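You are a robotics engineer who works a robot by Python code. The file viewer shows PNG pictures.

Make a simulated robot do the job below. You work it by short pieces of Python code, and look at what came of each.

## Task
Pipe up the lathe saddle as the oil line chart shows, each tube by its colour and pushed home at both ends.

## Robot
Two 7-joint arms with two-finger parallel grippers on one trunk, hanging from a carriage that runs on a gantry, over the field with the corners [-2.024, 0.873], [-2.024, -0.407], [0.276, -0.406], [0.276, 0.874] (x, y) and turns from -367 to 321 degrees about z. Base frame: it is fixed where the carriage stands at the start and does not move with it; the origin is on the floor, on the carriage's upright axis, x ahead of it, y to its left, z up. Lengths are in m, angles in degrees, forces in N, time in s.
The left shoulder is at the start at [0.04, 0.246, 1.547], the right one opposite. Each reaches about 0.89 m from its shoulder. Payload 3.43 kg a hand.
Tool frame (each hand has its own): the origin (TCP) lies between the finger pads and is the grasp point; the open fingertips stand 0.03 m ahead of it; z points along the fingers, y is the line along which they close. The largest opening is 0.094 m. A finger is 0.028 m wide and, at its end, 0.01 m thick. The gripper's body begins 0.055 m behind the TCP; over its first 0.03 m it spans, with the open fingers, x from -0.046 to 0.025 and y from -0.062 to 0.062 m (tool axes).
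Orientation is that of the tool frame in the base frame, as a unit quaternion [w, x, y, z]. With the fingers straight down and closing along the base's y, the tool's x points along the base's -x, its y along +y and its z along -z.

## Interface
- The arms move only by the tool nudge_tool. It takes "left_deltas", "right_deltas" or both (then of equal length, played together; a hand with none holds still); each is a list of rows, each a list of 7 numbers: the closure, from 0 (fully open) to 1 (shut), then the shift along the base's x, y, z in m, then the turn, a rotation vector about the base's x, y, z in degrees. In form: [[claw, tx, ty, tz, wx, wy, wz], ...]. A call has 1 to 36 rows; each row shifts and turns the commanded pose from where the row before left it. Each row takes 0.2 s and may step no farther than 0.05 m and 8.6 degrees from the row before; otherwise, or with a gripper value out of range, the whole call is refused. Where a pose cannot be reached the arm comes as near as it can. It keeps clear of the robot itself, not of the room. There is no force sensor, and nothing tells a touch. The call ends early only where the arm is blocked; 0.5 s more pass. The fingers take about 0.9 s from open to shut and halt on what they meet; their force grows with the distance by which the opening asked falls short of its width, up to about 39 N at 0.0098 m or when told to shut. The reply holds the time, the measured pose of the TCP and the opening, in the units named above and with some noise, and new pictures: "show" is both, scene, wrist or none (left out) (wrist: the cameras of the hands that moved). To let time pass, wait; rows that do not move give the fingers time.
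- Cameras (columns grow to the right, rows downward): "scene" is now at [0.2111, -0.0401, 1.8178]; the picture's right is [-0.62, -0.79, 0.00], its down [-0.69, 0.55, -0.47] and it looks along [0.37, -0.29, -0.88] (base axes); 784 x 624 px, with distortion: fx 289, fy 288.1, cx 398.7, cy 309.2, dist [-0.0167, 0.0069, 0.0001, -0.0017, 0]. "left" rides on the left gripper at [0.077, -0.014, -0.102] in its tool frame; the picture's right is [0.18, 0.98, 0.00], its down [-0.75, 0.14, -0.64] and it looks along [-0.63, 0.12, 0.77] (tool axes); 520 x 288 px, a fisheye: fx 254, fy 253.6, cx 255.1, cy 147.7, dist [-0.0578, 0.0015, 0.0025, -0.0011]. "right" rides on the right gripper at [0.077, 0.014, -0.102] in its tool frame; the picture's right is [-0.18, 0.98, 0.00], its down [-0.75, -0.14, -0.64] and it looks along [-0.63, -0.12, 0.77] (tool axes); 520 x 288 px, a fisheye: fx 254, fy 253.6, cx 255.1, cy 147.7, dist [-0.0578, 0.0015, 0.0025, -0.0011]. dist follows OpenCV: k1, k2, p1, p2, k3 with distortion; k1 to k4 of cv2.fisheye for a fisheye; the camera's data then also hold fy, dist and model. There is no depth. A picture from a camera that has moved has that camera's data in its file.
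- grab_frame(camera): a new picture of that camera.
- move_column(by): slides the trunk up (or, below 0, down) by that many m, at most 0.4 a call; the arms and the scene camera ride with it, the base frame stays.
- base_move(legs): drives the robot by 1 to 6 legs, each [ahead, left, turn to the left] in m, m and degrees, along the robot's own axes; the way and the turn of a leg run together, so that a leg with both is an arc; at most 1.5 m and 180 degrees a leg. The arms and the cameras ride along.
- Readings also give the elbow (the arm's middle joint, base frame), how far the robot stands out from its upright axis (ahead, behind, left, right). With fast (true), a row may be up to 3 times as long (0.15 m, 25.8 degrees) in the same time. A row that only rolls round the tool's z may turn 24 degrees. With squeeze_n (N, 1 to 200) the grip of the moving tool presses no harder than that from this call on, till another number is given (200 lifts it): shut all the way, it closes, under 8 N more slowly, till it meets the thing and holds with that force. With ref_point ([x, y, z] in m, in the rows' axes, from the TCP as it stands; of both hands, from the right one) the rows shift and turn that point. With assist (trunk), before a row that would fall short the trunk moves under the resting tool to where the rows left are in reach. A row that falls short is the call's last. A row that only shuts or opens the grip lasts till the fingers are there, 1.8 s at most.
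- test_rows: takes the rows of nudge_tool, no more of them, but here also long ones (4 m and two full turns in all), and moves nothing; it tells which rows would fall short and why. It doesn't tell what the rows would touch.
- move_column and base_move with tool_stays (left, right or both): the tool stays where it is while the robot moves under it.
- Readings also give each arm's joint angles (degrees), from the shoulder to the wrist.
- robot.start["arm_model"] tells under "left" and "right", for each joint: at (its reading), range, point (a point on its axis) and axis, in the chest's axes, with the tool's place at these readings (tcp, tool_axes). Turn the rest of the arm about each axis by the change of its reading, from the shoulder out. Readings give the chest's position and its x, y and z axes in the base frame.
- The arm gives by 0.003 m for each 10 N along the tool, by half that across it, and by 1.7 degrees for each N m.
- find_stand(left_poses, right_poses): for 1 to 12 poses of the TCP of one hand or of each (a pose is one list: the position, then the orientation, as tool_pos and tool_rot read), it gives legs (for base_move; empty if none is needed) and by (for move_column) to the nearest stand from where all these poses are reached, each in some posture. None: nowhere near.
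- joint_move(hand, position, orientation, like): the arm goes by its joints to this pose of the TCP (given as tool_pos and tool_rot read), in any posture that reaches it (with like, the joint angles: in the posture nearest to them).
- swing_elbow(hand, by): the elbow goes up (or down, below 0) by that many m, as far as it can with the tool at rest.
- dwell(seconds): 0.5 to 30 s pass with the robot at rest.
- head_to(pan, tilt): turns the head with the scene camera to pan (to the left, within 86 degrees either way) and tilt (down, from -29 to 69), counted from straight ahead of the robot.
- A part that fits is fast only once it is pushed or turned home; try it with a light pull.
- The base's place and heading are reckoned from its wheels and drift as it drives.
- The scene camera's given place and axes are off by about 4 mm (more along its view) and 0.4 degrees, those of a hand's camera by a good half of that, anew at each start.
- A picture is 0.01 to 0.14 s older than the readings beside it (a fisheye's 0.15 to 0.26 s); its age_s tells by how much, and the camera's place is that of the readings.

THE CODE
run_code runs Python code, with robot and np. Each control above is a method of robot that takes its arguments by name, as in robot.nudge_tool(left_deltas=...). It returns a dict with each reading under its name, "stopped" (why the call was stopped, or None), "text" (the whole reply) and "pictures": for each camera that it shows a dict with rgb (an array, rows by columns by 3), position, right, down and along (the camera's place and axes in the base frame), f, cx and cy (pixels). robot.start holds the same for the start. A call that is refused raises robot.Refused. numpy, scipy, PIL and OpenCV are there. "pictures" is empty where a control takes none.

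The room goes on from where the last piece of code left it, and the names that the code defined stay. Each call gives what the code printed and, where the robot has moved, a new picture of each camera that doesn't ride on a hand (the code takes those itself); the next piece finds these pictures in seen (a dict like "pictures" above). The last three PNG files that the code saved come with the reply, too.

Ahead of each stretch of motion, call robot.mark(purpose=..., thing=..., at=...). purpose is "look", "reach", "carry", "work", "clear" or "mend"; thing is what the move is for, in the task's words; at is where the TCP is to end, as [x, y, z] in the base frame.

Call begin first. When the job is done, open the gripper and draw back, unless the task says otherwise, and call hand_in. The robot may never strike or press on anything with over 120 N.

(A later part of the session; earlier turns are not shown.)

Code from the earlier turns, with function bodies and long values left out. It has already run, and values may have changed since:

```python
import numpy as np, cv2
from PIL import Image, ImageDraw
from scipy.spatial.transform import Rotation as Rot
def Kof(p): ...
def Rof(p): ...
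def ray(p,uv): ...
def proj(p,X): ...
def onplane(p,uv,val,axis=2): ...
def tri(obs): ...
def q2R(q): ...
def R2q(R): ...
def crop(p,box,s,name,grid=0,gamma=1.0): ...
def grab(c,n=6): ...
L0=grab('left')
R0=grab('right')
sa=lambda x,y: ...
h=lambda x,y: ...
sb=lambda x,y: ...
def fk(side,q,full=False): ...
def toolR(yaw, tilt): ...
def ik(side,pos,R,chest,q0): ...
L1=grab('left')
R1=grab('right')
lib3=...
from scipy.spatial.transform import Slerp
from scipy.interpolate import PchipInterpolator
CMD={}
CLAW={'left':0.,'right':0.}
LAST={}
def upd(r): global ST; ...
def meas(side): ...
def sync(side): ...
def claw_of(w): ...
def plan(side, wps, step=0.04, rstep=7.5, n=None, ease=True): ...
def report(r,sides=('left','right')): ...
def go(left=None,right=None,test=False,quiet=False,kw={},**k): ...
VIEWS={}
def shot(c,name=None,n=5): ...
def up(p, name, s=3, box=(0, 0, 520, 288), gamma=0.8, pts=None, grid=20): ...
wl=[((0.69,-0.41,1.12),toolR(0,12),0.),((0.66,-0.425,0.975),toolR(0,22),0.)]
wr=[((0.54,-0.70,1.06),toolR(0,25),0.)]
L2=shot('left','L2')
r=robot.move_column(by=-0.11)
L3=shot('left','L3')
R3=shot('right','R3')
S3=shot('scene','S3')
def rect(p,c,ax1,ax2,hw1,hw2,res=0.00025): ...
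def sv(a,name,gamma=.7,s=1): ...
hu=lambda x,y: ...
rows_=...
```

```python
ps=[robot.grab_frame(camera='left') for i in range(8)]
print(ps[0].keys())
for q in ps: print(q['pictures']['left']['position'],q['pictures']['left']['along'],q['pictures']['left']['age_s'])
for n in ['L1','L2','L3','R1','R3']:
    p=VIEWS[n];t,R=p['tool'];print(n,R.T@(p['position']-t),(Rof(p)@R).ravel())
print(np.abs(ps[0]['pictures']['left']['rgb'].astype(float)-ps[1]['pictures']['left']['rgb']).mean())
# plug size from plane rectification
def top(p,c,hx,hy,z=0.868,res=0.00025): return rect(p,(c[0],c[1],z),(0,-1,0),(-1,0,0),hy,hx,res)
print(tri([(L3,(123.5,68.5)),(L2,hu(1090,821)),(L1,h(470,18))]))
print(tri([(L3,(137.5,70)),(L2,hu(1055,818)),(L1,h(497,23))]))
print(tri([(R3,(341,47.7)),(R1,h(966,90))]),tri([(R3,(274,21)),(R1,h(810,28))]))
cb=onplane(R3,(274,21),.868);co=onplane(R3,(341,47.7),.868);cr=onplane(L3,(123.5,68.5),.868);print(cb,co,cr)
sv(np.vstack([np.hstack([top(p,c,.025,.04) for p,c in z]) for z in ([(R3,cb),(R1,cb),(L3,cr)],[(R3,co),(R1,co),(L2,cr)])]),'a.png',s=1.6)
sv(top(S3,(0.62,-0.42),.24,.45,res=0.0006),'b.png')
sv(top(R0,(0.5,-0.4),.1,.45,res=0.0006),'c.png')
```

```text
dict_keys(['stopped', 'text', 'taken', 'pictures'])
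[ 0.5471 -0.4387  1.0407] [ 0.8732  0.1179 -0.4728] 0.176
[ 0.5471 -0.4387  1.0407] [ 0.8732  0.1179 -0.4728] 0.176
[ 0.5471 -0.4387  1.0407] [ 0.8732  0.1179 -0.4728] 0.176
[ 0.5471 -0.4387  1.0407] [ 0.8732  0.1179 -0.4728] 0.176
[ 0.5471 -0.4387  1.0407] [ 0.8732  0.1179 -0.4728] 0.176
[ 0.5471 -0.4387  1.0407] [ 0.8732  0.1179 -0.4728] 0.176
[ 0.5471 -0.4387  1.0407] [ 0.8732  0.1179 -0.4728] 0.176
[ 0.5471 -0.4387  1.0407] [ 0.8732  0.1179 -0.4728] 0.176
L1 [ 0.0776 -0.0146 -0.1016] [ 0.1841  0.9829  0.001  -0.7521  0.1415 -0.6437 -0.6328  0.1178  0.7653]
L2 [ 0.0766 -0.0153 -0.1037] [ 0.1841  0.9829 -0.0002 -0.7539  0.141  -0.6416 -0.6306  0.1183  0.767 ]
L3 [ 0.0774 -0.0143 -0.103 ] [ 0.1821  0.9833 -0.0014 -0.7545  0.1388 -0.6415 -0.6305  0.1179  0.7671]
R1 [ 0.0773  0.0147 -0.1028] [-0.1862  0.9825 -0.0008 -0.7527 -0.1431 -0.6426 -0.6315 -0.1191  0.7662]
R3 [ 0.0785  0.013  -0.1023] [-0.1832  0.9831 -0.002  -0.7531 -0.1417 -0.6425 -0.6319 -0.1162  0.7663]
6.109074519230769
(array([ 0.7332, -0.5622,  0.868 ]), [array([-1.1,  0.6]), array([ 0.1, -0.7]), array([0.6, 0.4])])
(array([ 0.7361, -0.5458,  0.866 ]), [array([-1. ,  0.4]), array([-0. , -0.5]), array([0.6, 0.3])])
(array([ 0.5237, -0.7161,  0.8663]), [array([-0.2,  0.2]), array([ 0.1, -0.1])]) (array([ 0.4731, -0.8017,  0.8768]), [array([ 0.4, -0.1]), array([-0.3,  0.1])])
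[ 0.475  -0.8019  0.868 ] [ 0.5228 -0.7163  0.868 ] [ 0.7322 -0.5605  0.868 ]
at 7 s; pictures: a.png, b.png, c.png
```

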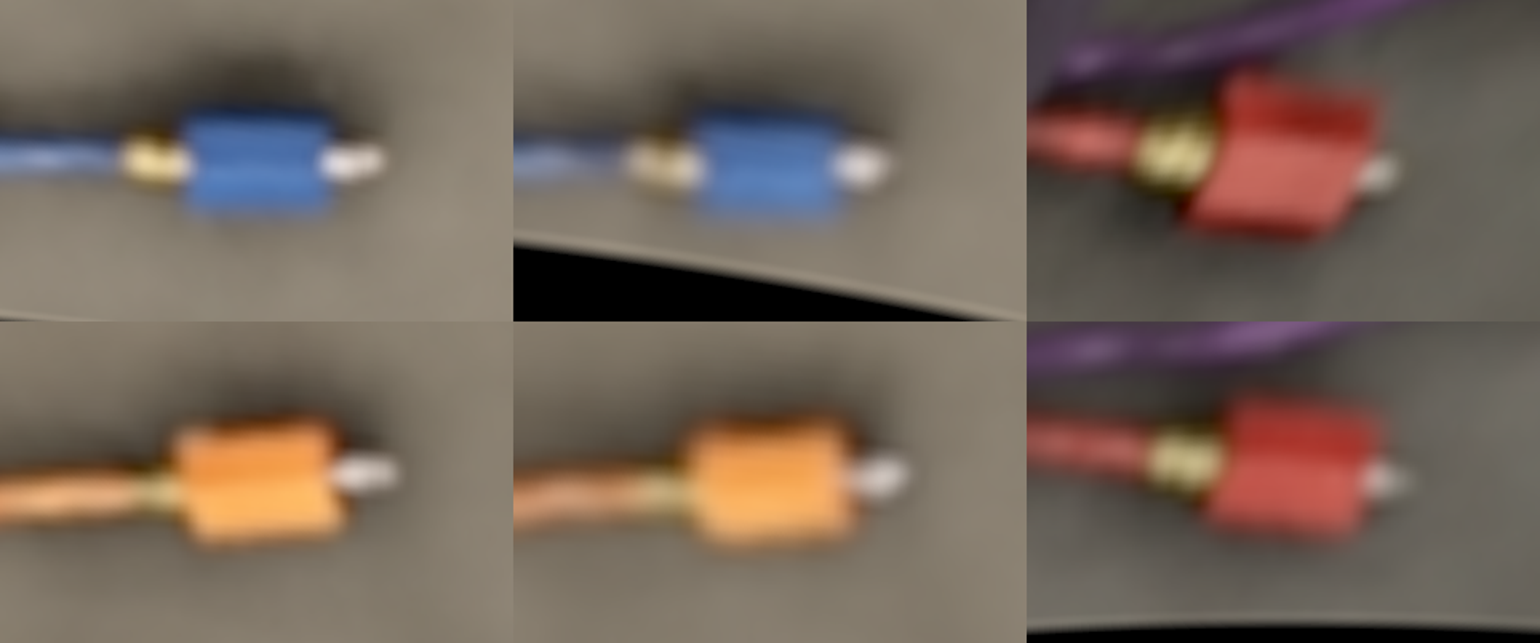

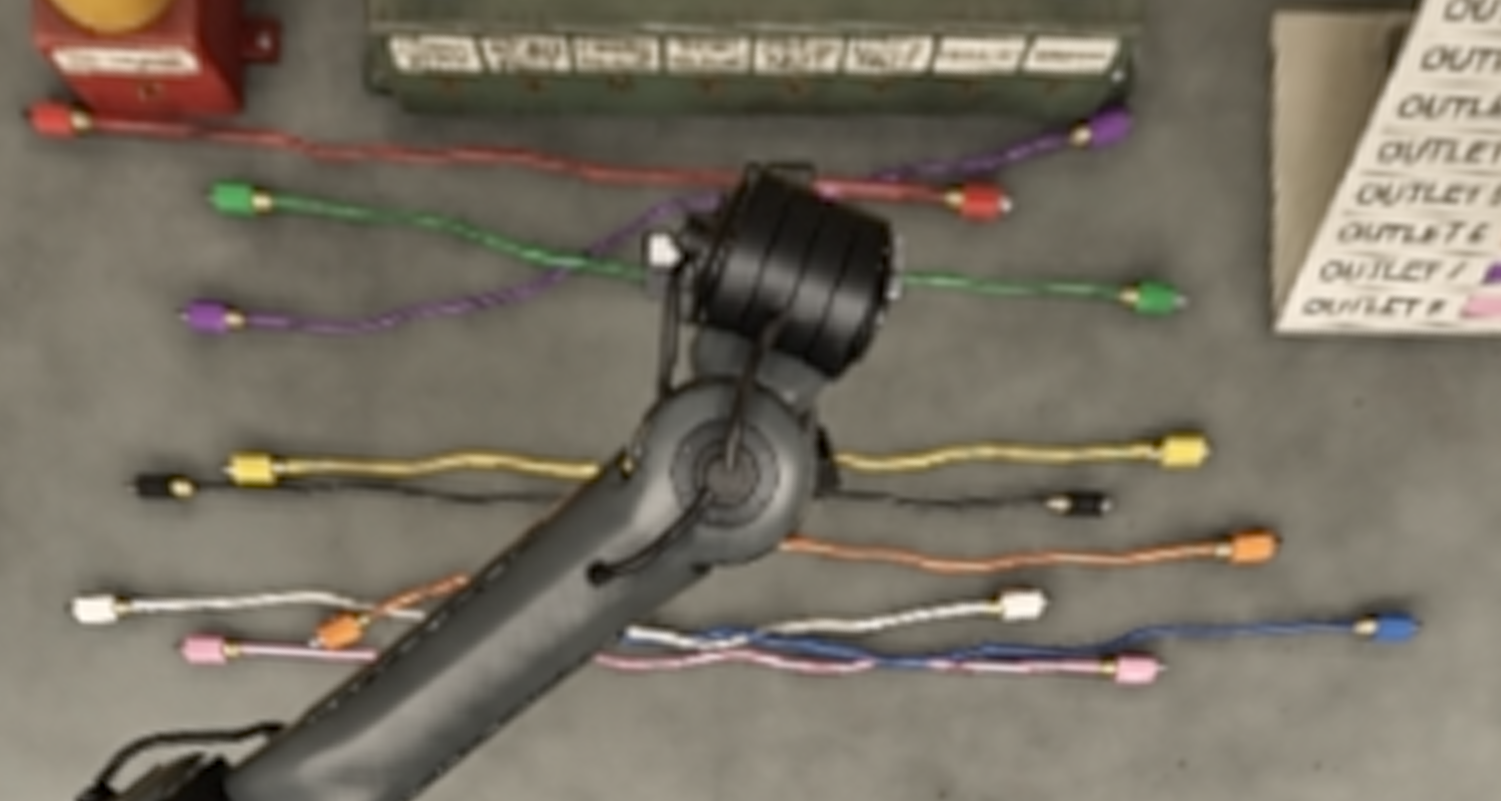

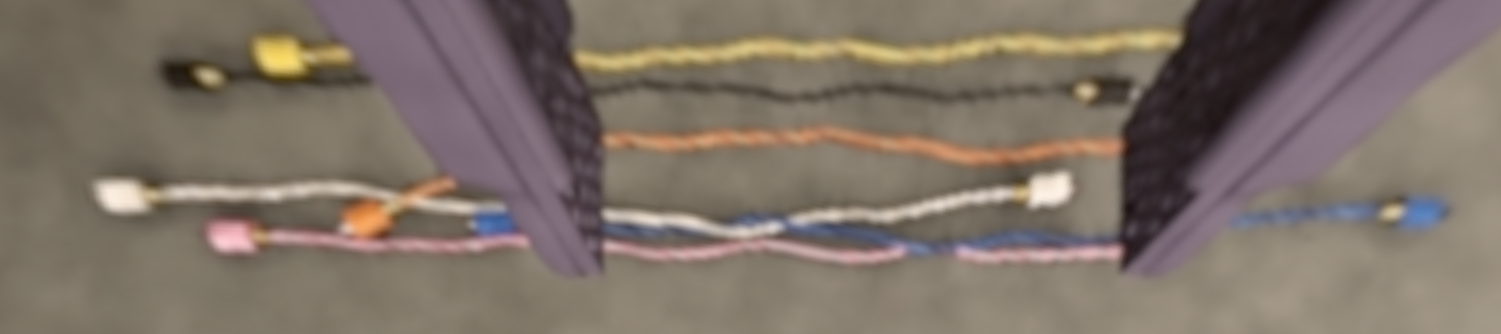

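```python
print('gL body',tri([(L2,hu(249,615)),(L3,hu(184,457)),(L1,h(1204,174))]),'ferr',tri([(L2,hu(267,627)),(L3,hu(201,465)),(L1,h(1184,167))]))
print('gR',onplane(L3,(39.5,32.5),.867),onplane(L3,(49.5,32),.867))
print('pR',onplane(L3,(82,90.5),.867),onplane(L3,(91,88.7),.867))
print('pump top FR',tri([(L2,hu(275,460)),(L3,hu(229,278)),(L1,h(1212,283))]),'bottom FR',tri([(L2,hu(306,571)),(L3,hu(256,421)),(L1,h(1170,243))]))
print('pump top FL',tri([(L2,hu(193,439)),(L3,hu(152,279))]))
print('saddle top R',onplane(L2,hu(1276,606),.795,0),'L',onplane(L2,hu(384,476),.795,0),'bottom',onplane(L3,hu(850,535),.795,0))
print('manifold',onplane(L1,h(177,298),.795,0),onplane(L1,h(1165,438),.795,0),onplane(L1,h(247,229),.795,0))
def toolcam(side):
    ps=[v for v in VIEWS.values() if v.get('cam')==side]
    pos=np.mean([p['tool'][1].T@(p['position']-p['tool'][0]) for p in ps],0); M=np.mean([Rof(p)@p['tool'][1] for p in ps],0)
    c=dict(ps[0]);c.update(position=pos,right=M[0],down=M[1],along=M[2]);return c
for side,p in (('left',L3),('right',R3)):
    c=toolcam(side);print(c['position'])
    pts=proj(c,[(x,y,z) for x in(-.014,.014) for y in(-.0471,.0471) for z in (.03,0.)]);print(pts)
    a=up(p,None,s=10,box=(135,60,205,150),pts=pts,grid=10,gamma=.55);b=up(p,None,s=10,box=(310,60,380,150),pts=pts,grid=10,gamma=.55)
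    Image.fromarray(np.hstack([np.array(b),np.array(a)])).save(side+'.png')
chest=np.array(LAST['chest position'])
q1,e=ik('right',np.array([0.58,-0.66,1.03]),toolR(-80,22),chest,np.array([20,20,-50,80,30,-90,90.]));print(q1,e)
q0=np.array(LAST['right_joint angles'])
for t in np.linspace(0,1,7):
    p,R,pts=fk('right',q0+(q1-q0)*t,True);print(p+chest,R[:,2],pts[3]+chest,pts[5]+chest)
```

```text
gL body (array([ 0.7316, -0.1087,  0.8731]), [array([-0.1, -1.4]), array([-0.8,  1.2]), array([0.7, 0.2])]) ferr (array([ 0.7325, -0.1237,  0.8702]), [array([-0.1, -0.9]), array([-1. ,  0.7]), array([ 0.8, -0.1])])
gR [ 0.6733 -0.6704  0.867 ] [ 0.675  -0.6519  0.867 ]
pR [ 0.7786 -0.6407  0.867 ] [ 0.7735 -0.6225  0.867 ]
pump top FR (array([ 0.7771, -0.1297,  0.9536]), [array([ 0. , -2.8]), array([-1.2,  2.1]), array([1.1, 0.6])]) bottom FR (array([ 0.79  , -0.107 ,  0.8627]), [array([ 0.3, -1.2]), array([-0.4,  1. ]), array([0.1, 0.3])])
pump top FL (array([ 0.7923, -0.0153,  0.9424]), [array([ 0.7, -0.3]), array([-0.7,  0.3])])
saddle top R [ 0.795  -0.6369  0.9566] L [ 0.795  -0.2005  0.9531] bottom [ 0.795  -0.4319  0.8575]
manifold [ 0.795  -0.6065  1.0917] [ 0.795  -0.2309  1.0906] [ 0.795  -0.6091  1.0335]
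[ 0.0772 -0.0147 -0.1028]
[[179.0994 114.7729]
 [166.5046 144.3982]
 [320.3937 136.0688]
 [330.0876 167.1106]
 [180.41    75.3035]
 [165.1691 100.343 ]
 [334.5299 100.9901]
 [348.6722 129.2979]]
[ 0.0779  0.0138 -0.1026]
[[191.135  136.8866]
 [181.729  168.0713]
 [332.322  115.4155]
 [345.1221 145.0904]
 [177.0036 101.8672]
 [163.179  130.38  ]
 [331.1105  76.0948]
 [346.623  101.2904]]
[   4.3525   25.7827  -26.2056  115.3036    9.4948 -114.052    96.684 ] 0.0005590832882034438
[ 0.4867 -0.828   1.0888] [ 0.0009  0.0009 -1.    ] [ 0.2624 -0.9697  1.4595] [ 0.4865 -0.8282  1.2788]
[ 0.5473 -0.8284  1.0665] [ 0.3339 -0.0229 -0.9423] [ 0.2264 -0.9718  1.3998] [ 0.4839 -0.8241  1.2456]
[ 0.5939 -0.8308  1.0584] [ 0.5474 -0.1456 -0.8241] [ 0.2048 -0.9581  1.3344] [ 0.4899 -0.8031  1.215 ]
[ 0.6179 -0.8273  1.0522] [ 0.5981 -0.3184 -0.7354] [ 0.199  -0.9293  1.2692] [ 0.5043 -0.7668  1.192 ]
[ 0.6196 -0.8041  1.041 ] [ 0.4995 -0.4568 -0.7361] [ 0.2085 -0.8867  1.21  ] [ 0.5247 -0.7173  1.1808]
[ 0.6051 -0.7491  1.0289] [ 0.3033 -0.4833 -0.8212] [ 0.231  -0.8324  1.1621] [ 0.5475 -0.6573  1.1849]
[ 0.58 -0.66  1.03] [ 0.0651 -0.3689 -0.9272] [ 0.2628 -0.769   1.1298] [ 0.5676 -0.5899  1.2062]
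at 7 s; pictures: left.png, right.png
```

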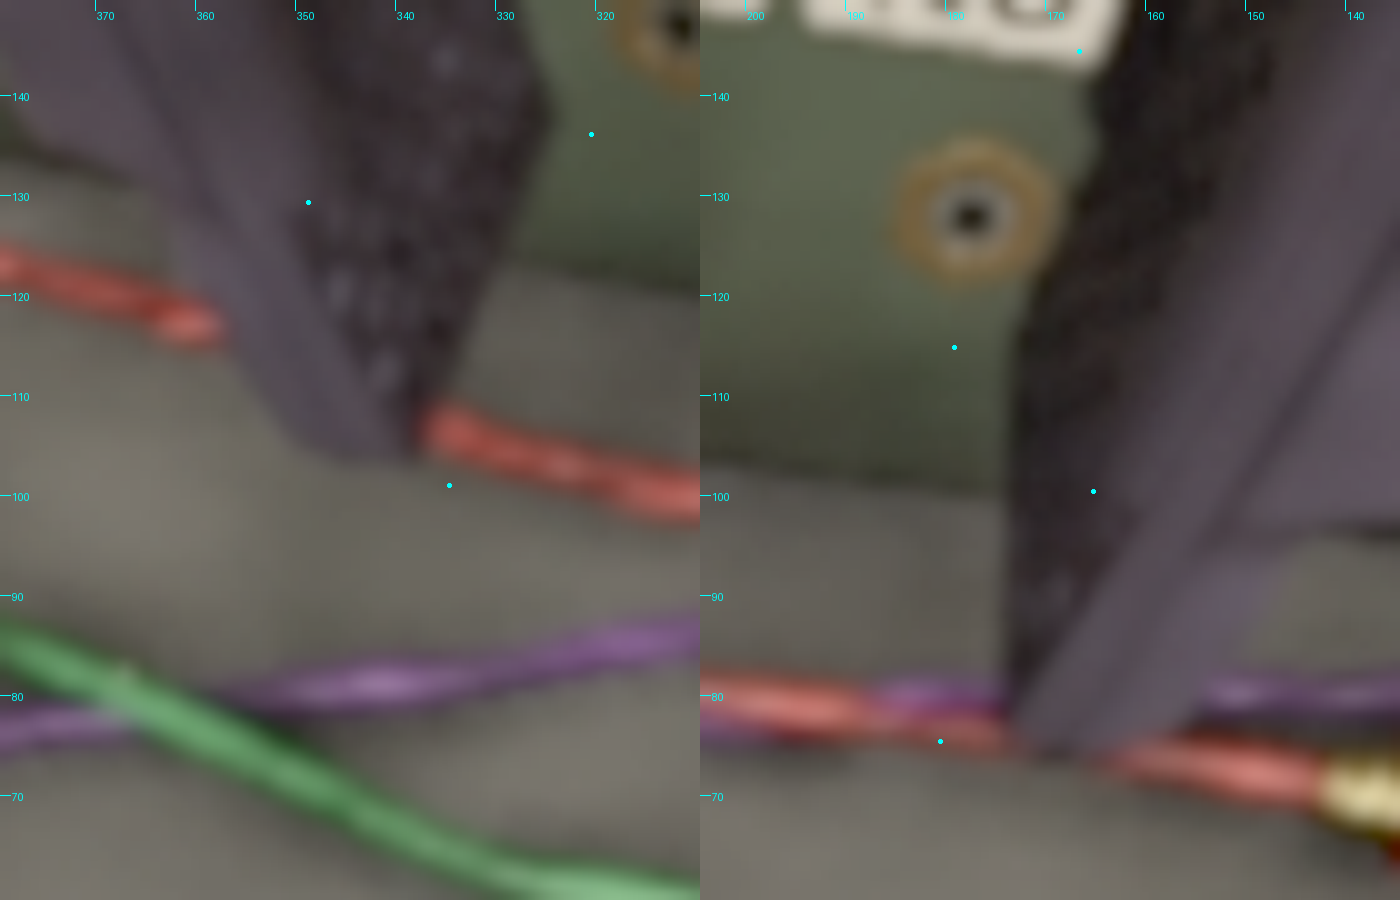

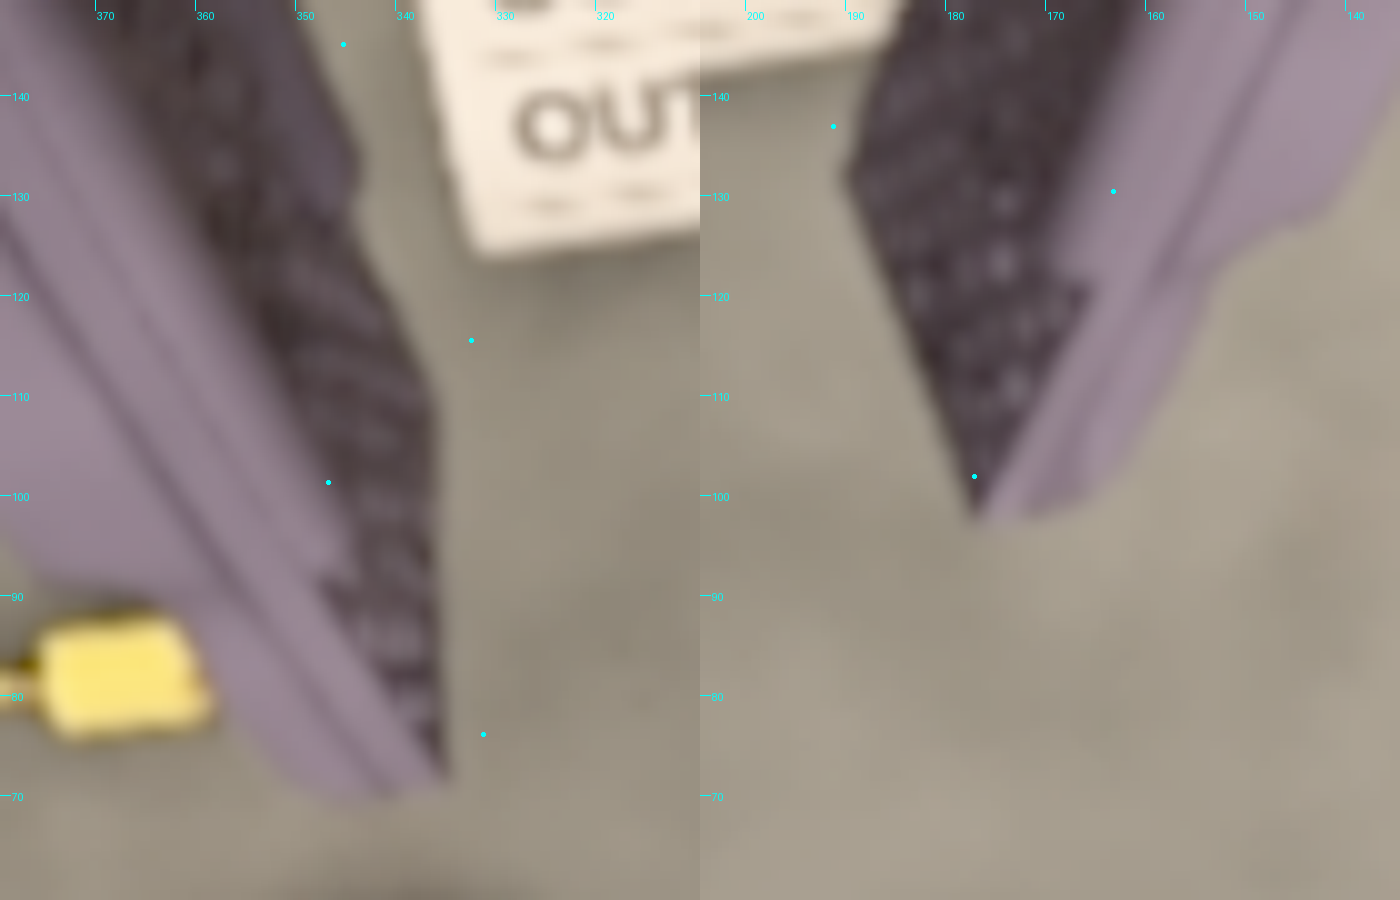

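```python
TILT=22.
q1,e=ik('right',np.array([0.63,-0.665,0.975]),toolR(-90,TILT),chest,np.array([20,20,-50,80,30,-90,90.]));print(q1,e)
for t in np.linspace(0,1,7):
    p,R,pts=fk('right',q0+(q1-q0)*t,True);print(p+chest,R[:,2])
wl=[((0.685,-0.26,0.985),toolR(45,TILT),0.3),((0.718,-0.125,0.955),toolR(88,TILT),claw_of(.04))]
go(left=wl,test=True)
robot.mark(purpose='reach',thing='green tube',at=[0.718,-0.125,0.955])
go(left=wl)
L4=shot('left','L4');up(L4,'a.png')
```

```text
[  12.0206   21.8815  -29.7772   97.0177   16.7643 -107.6905   98.8342] 0.0003949954715138799
[ 0.4867 -0.828   1.0888] [ 0.0009  0.0009 -1.    ]
[ 0.5595 -0.8432  1.0655] [ 0.3502 -0.0248 -0.9364]
[ 0.6127 -0.8625  1.0504] [ 0.5537 -0.1701 -0.8151]
[ 0.6401 -0.8691  1.0301] [ 0.5739 -0.3575 -0.7368]
[ 0.647  -0.8436  1.0023] [ 0.4444 -0.4884 -0.7509]
[ 0.6422 -0.7747  0.978 ] [ 0.2332 -0.4962 -0.8363]
[ 0.63  -0.665  0.975] [ 0.     -0.3746 -0.9272]
14 rows: every row is in reach
left t 11.0 pos [ 0.717  -0.1244  0.9538] err mm [-1.   0.6 -1.2] rot [-0.14  0.06  0.03] w 0.0446 q [30.2, 11.5, -40.9, 66.3, 58.7, -99.9, 59.7]
at 11 s; pictures: scene, a.png
```

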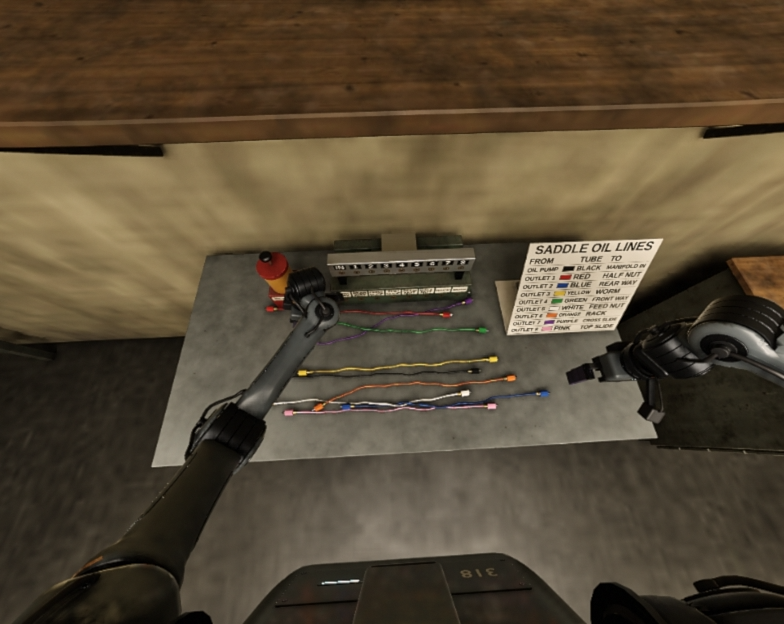

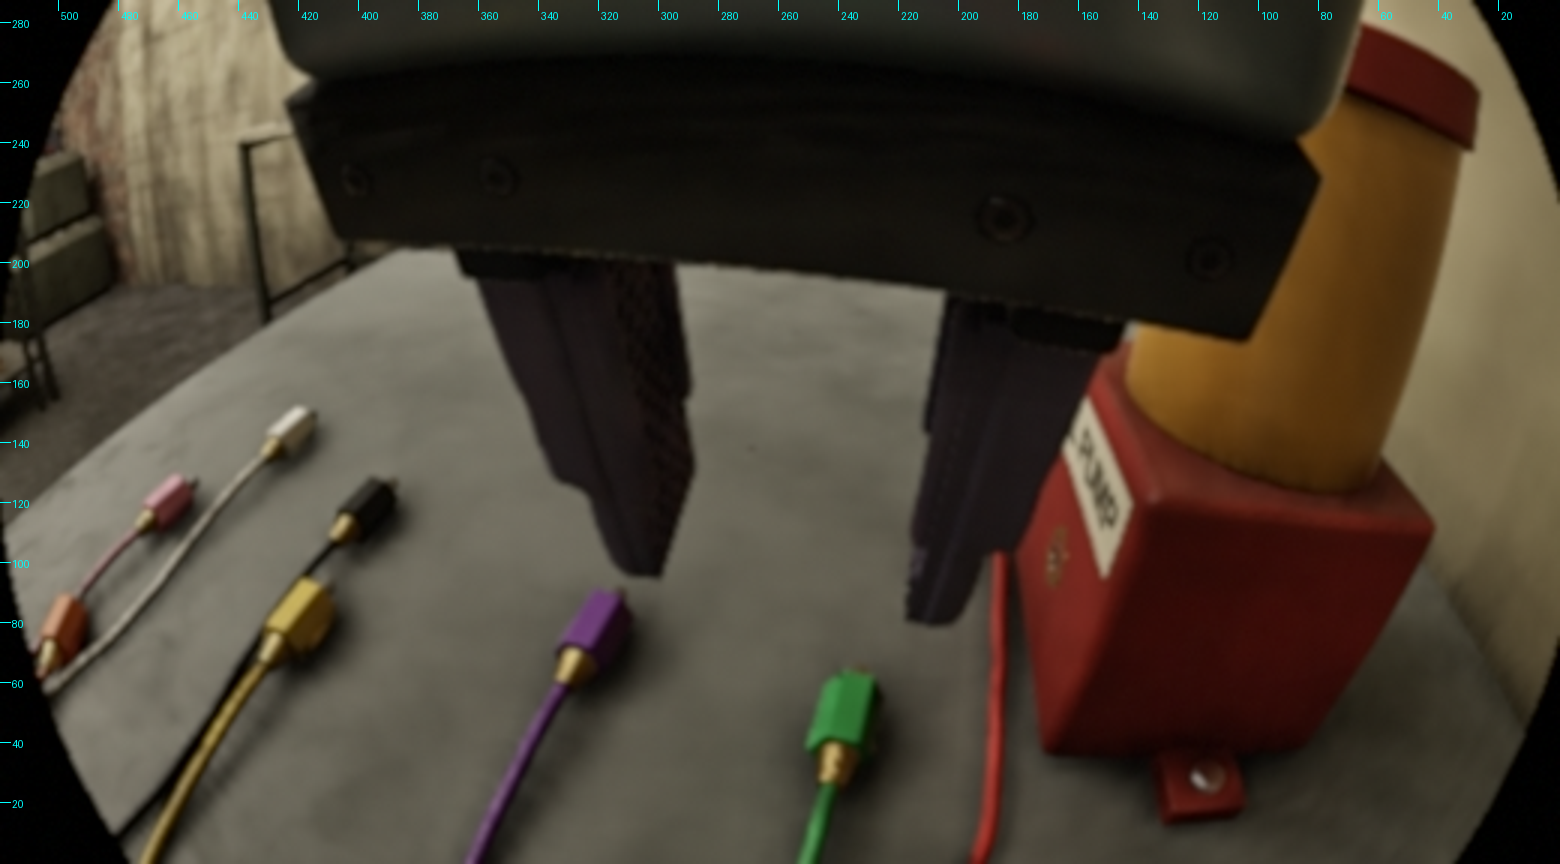

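```python
tp=np.array([0.55,-0.69,1.0]);tR=toolR(-65,TILT)
q1,e=ik('right',tp,tR,chest,np.array([10,30,-45,100,25,-100,90.]));print(q1,e)
print([np.round(fk('right',q0+(q1-q0)*t)[0]+chest,3) for t in np.linspace(0,1,6)])
robot.mark(purpose='reach',thing='green tube',at=[0.672,-0.66,0.94])
r=robot.joint_move(hand='right',position=list(map(float,tp)),orientation=list(map(float,R2q(tR))),like=list(map(float,q1)));upd(r);sync('right');report(r)
R4=shot('right','R4')
wr=[((0.672,-0.655,0.945),toolR(-93,TILT),claw_of(.036))]
go(right=wr,test=True)
up(R4,'a.png')
```

```text
[  -5.9264   32.0113  -25.0033  119.6851   18.6532 -102.1582   77.5742] 0.0009716978231195345
[array([ 0.487, -0.828,  1.089]), array([ 0.551, -0.816,  1.06 ]), array([ 0.596, -0.813,  1.051]), array([ 0.607, -0.806,  1.04 ]), array([ 0.588, -0.771,  1.019]), array([ 0.55, -0.69,  1.  ])]
left t 13.9 pos [ 0.7167 -0.1246  0.9536] err mm [-1.3  0.4 -1.4] rot [-0.14  0.06  0.03] w 0.0396 q [30.2, 11.5, -41.0, 66.3, 58.8, -99.9, 59.6]
right t 13.9 pos [ 0.5494 -0.6892  0.9993] err mm [0. 0. 0.] rot [0. 0. 0.] w 0.0941 q [-6.4, 31.7, -24.3, 119.9, 17.6, -102.1, 77.8]
5 rows: every row is in reach
at 14 s; pictures: scene, a.png
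```

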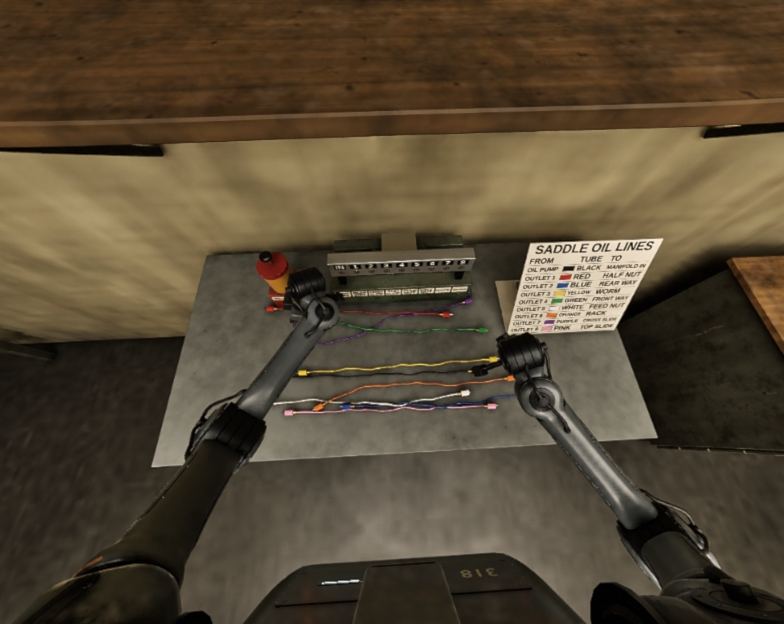

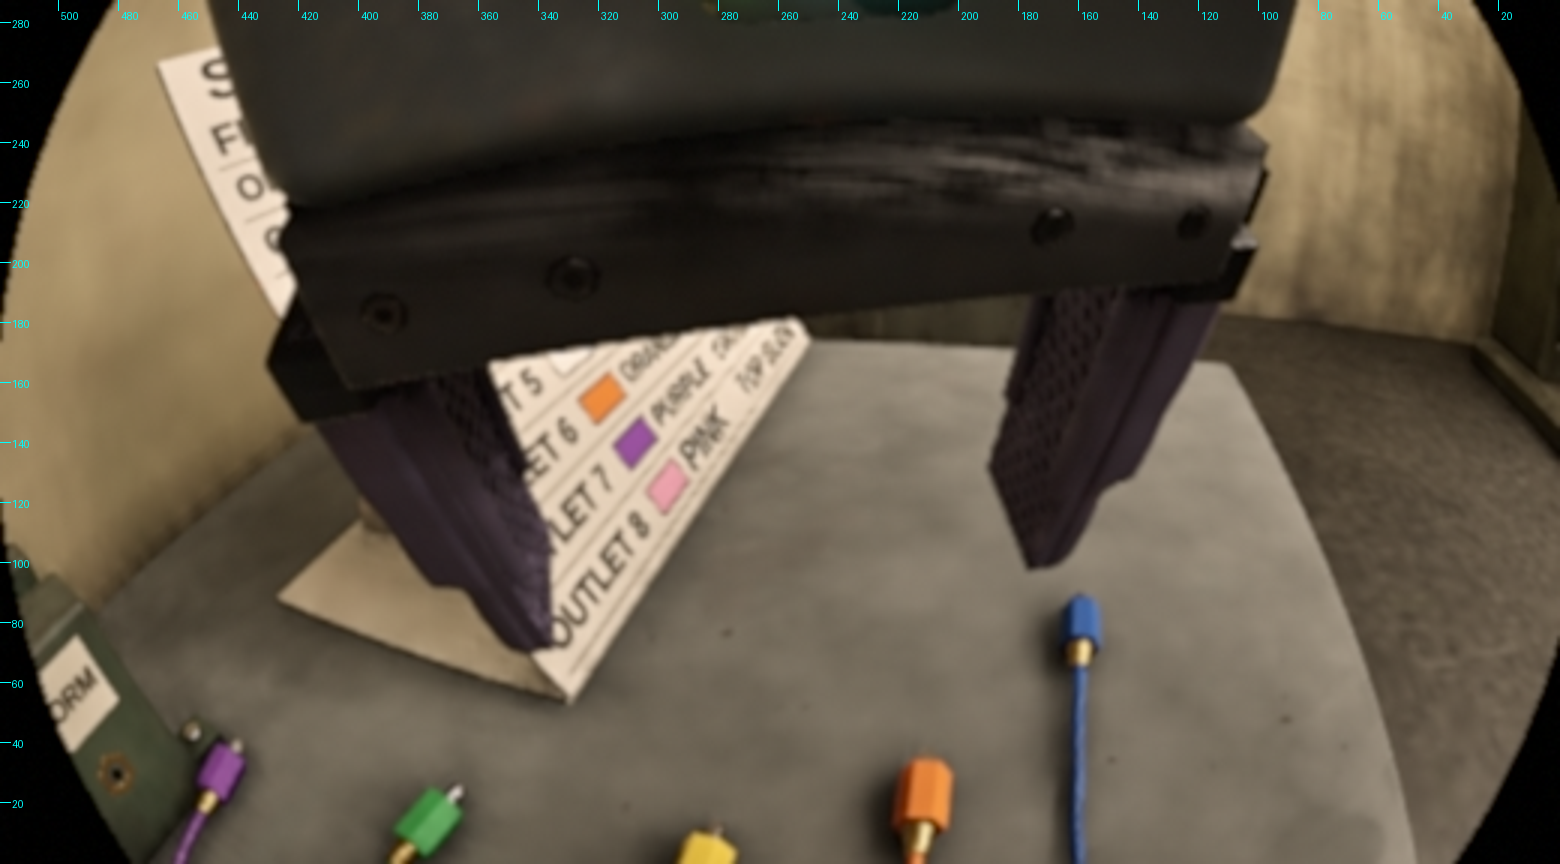

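```python
go(right=[((0.672,-0.655,0.94),toolR(-93,TILT),claw_of(.036))])
R5=shot('right','R5',8);L4=shot('left','L4',8)
up(R5,'a.png')
u=proj(R5,[0.673,-0.67,.867]).astype(int);a=up(R5,None,s=12,box=(u[0]-30,u[1]-35,u[0]+30,u[1]+35),grid=10,gamma=.6)
u=proj(L4,[0.733,-0.108,.867]).astype(int);b=up(L4,None,s=12,box=(u[0]-30,u[1]-35,u[0]+30,u[1]+35),grid=10,gamma=.6)
Image.fromarray(np.hstack([np.array(b),np.array(a)])).save('b.png')
```

```text
right t 15.4 pos [ 0.6704 -0.6569  0.9409] err mm [-1.6 -1.9  0.9] rot [-0.26  0.31 -0.11] w 0.0362 q [18.7, 16.9, -32.2, 82.3, 21.7, -102.4, 96.7]
at 15 s; pictures: scene, a.png, b.png
```

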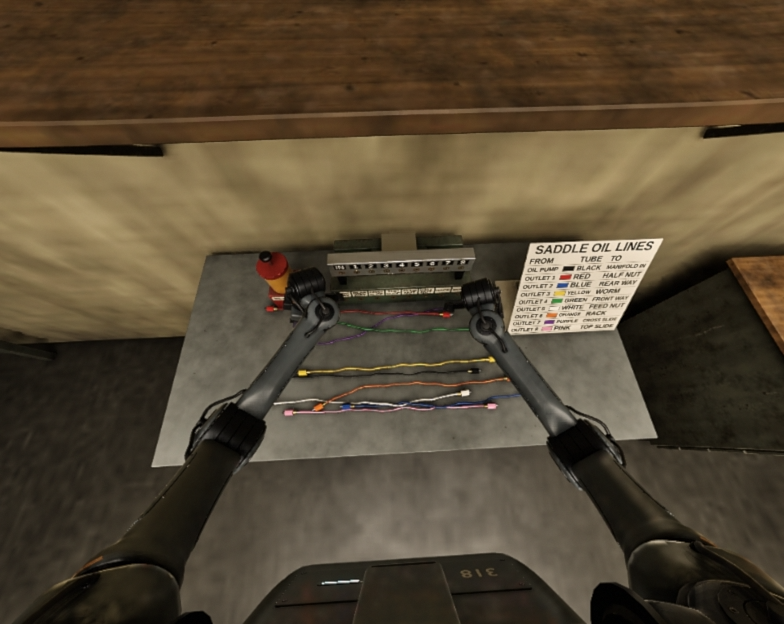

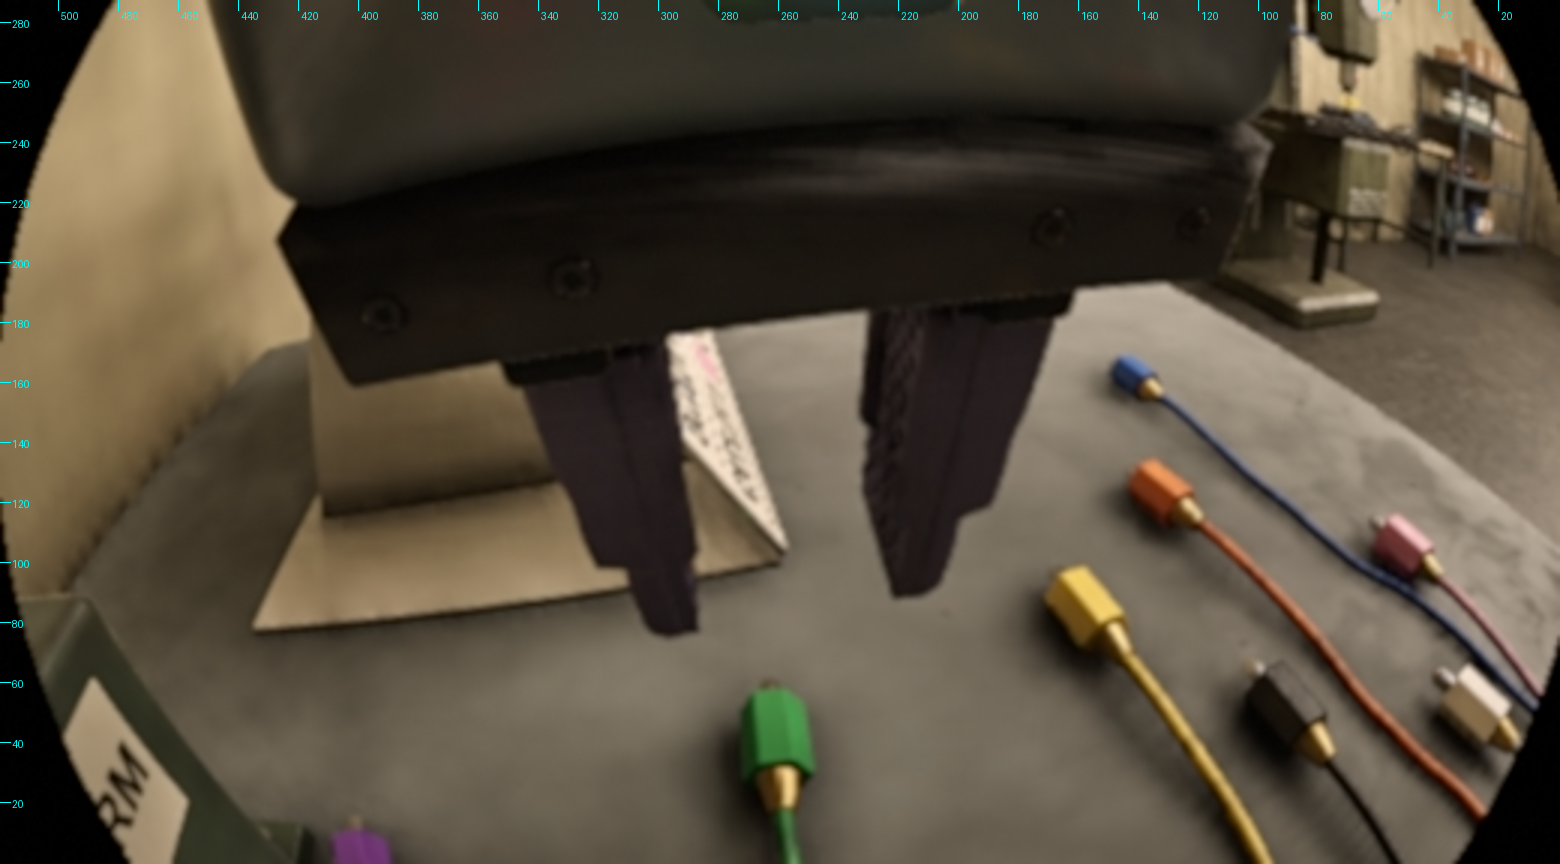

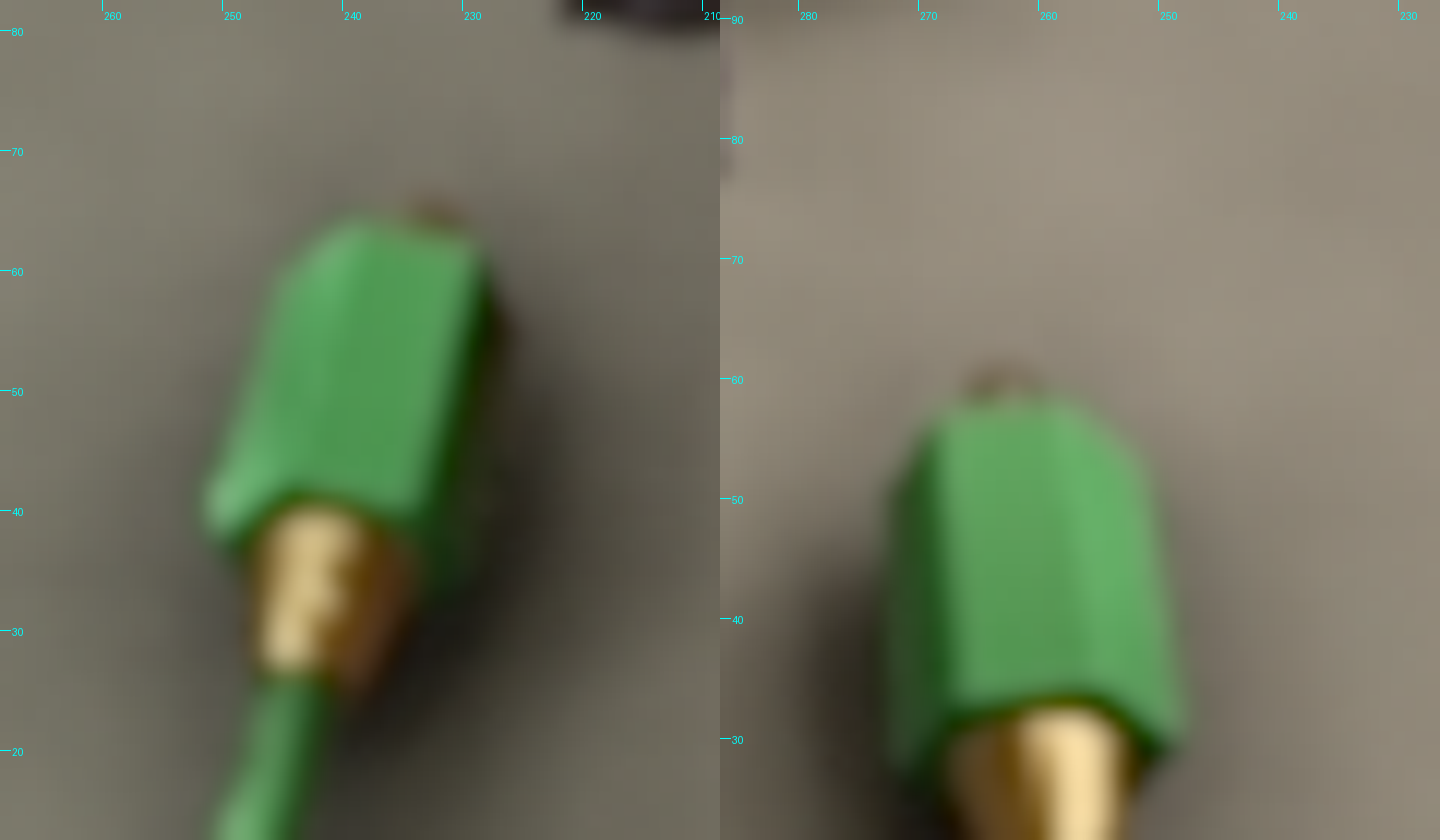

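```python
def fingtile(p,side,sg,s=10):
    c=toolcam(side); y=sg*(p['w']/2+0.002)
    u=proj(c,[0,y,0.03]).astype(int); box=(u[0]-18,u[1]-30,u[0]+18,u[1]+30)
    q=dict(p);a=p['rgb'][box[1]:box[3],box[0]:box[2]];q['rgb']=p['rgb']*min(255/np.percentile(a,90),3)*.9
    return np.array(up(q,None,s=s,box=box,grid=5,gamma=.6))
L2['w']=.0942
Image.fromarray(np.hstack([fingtile(p,'left',sg,11) for p in(L3,L4) for sg in(1,-1)])).save('a.png')
Image.fromarray(np.hstack([fingtile(p,'right',sg,11) for p in(R3,R5) for sg in(1,-1)])).save('b.png')
print(L4['w'],R5['w'])
```

```text
0.0396 0.0362
at 15 s; pictures: a.png, b.png
```

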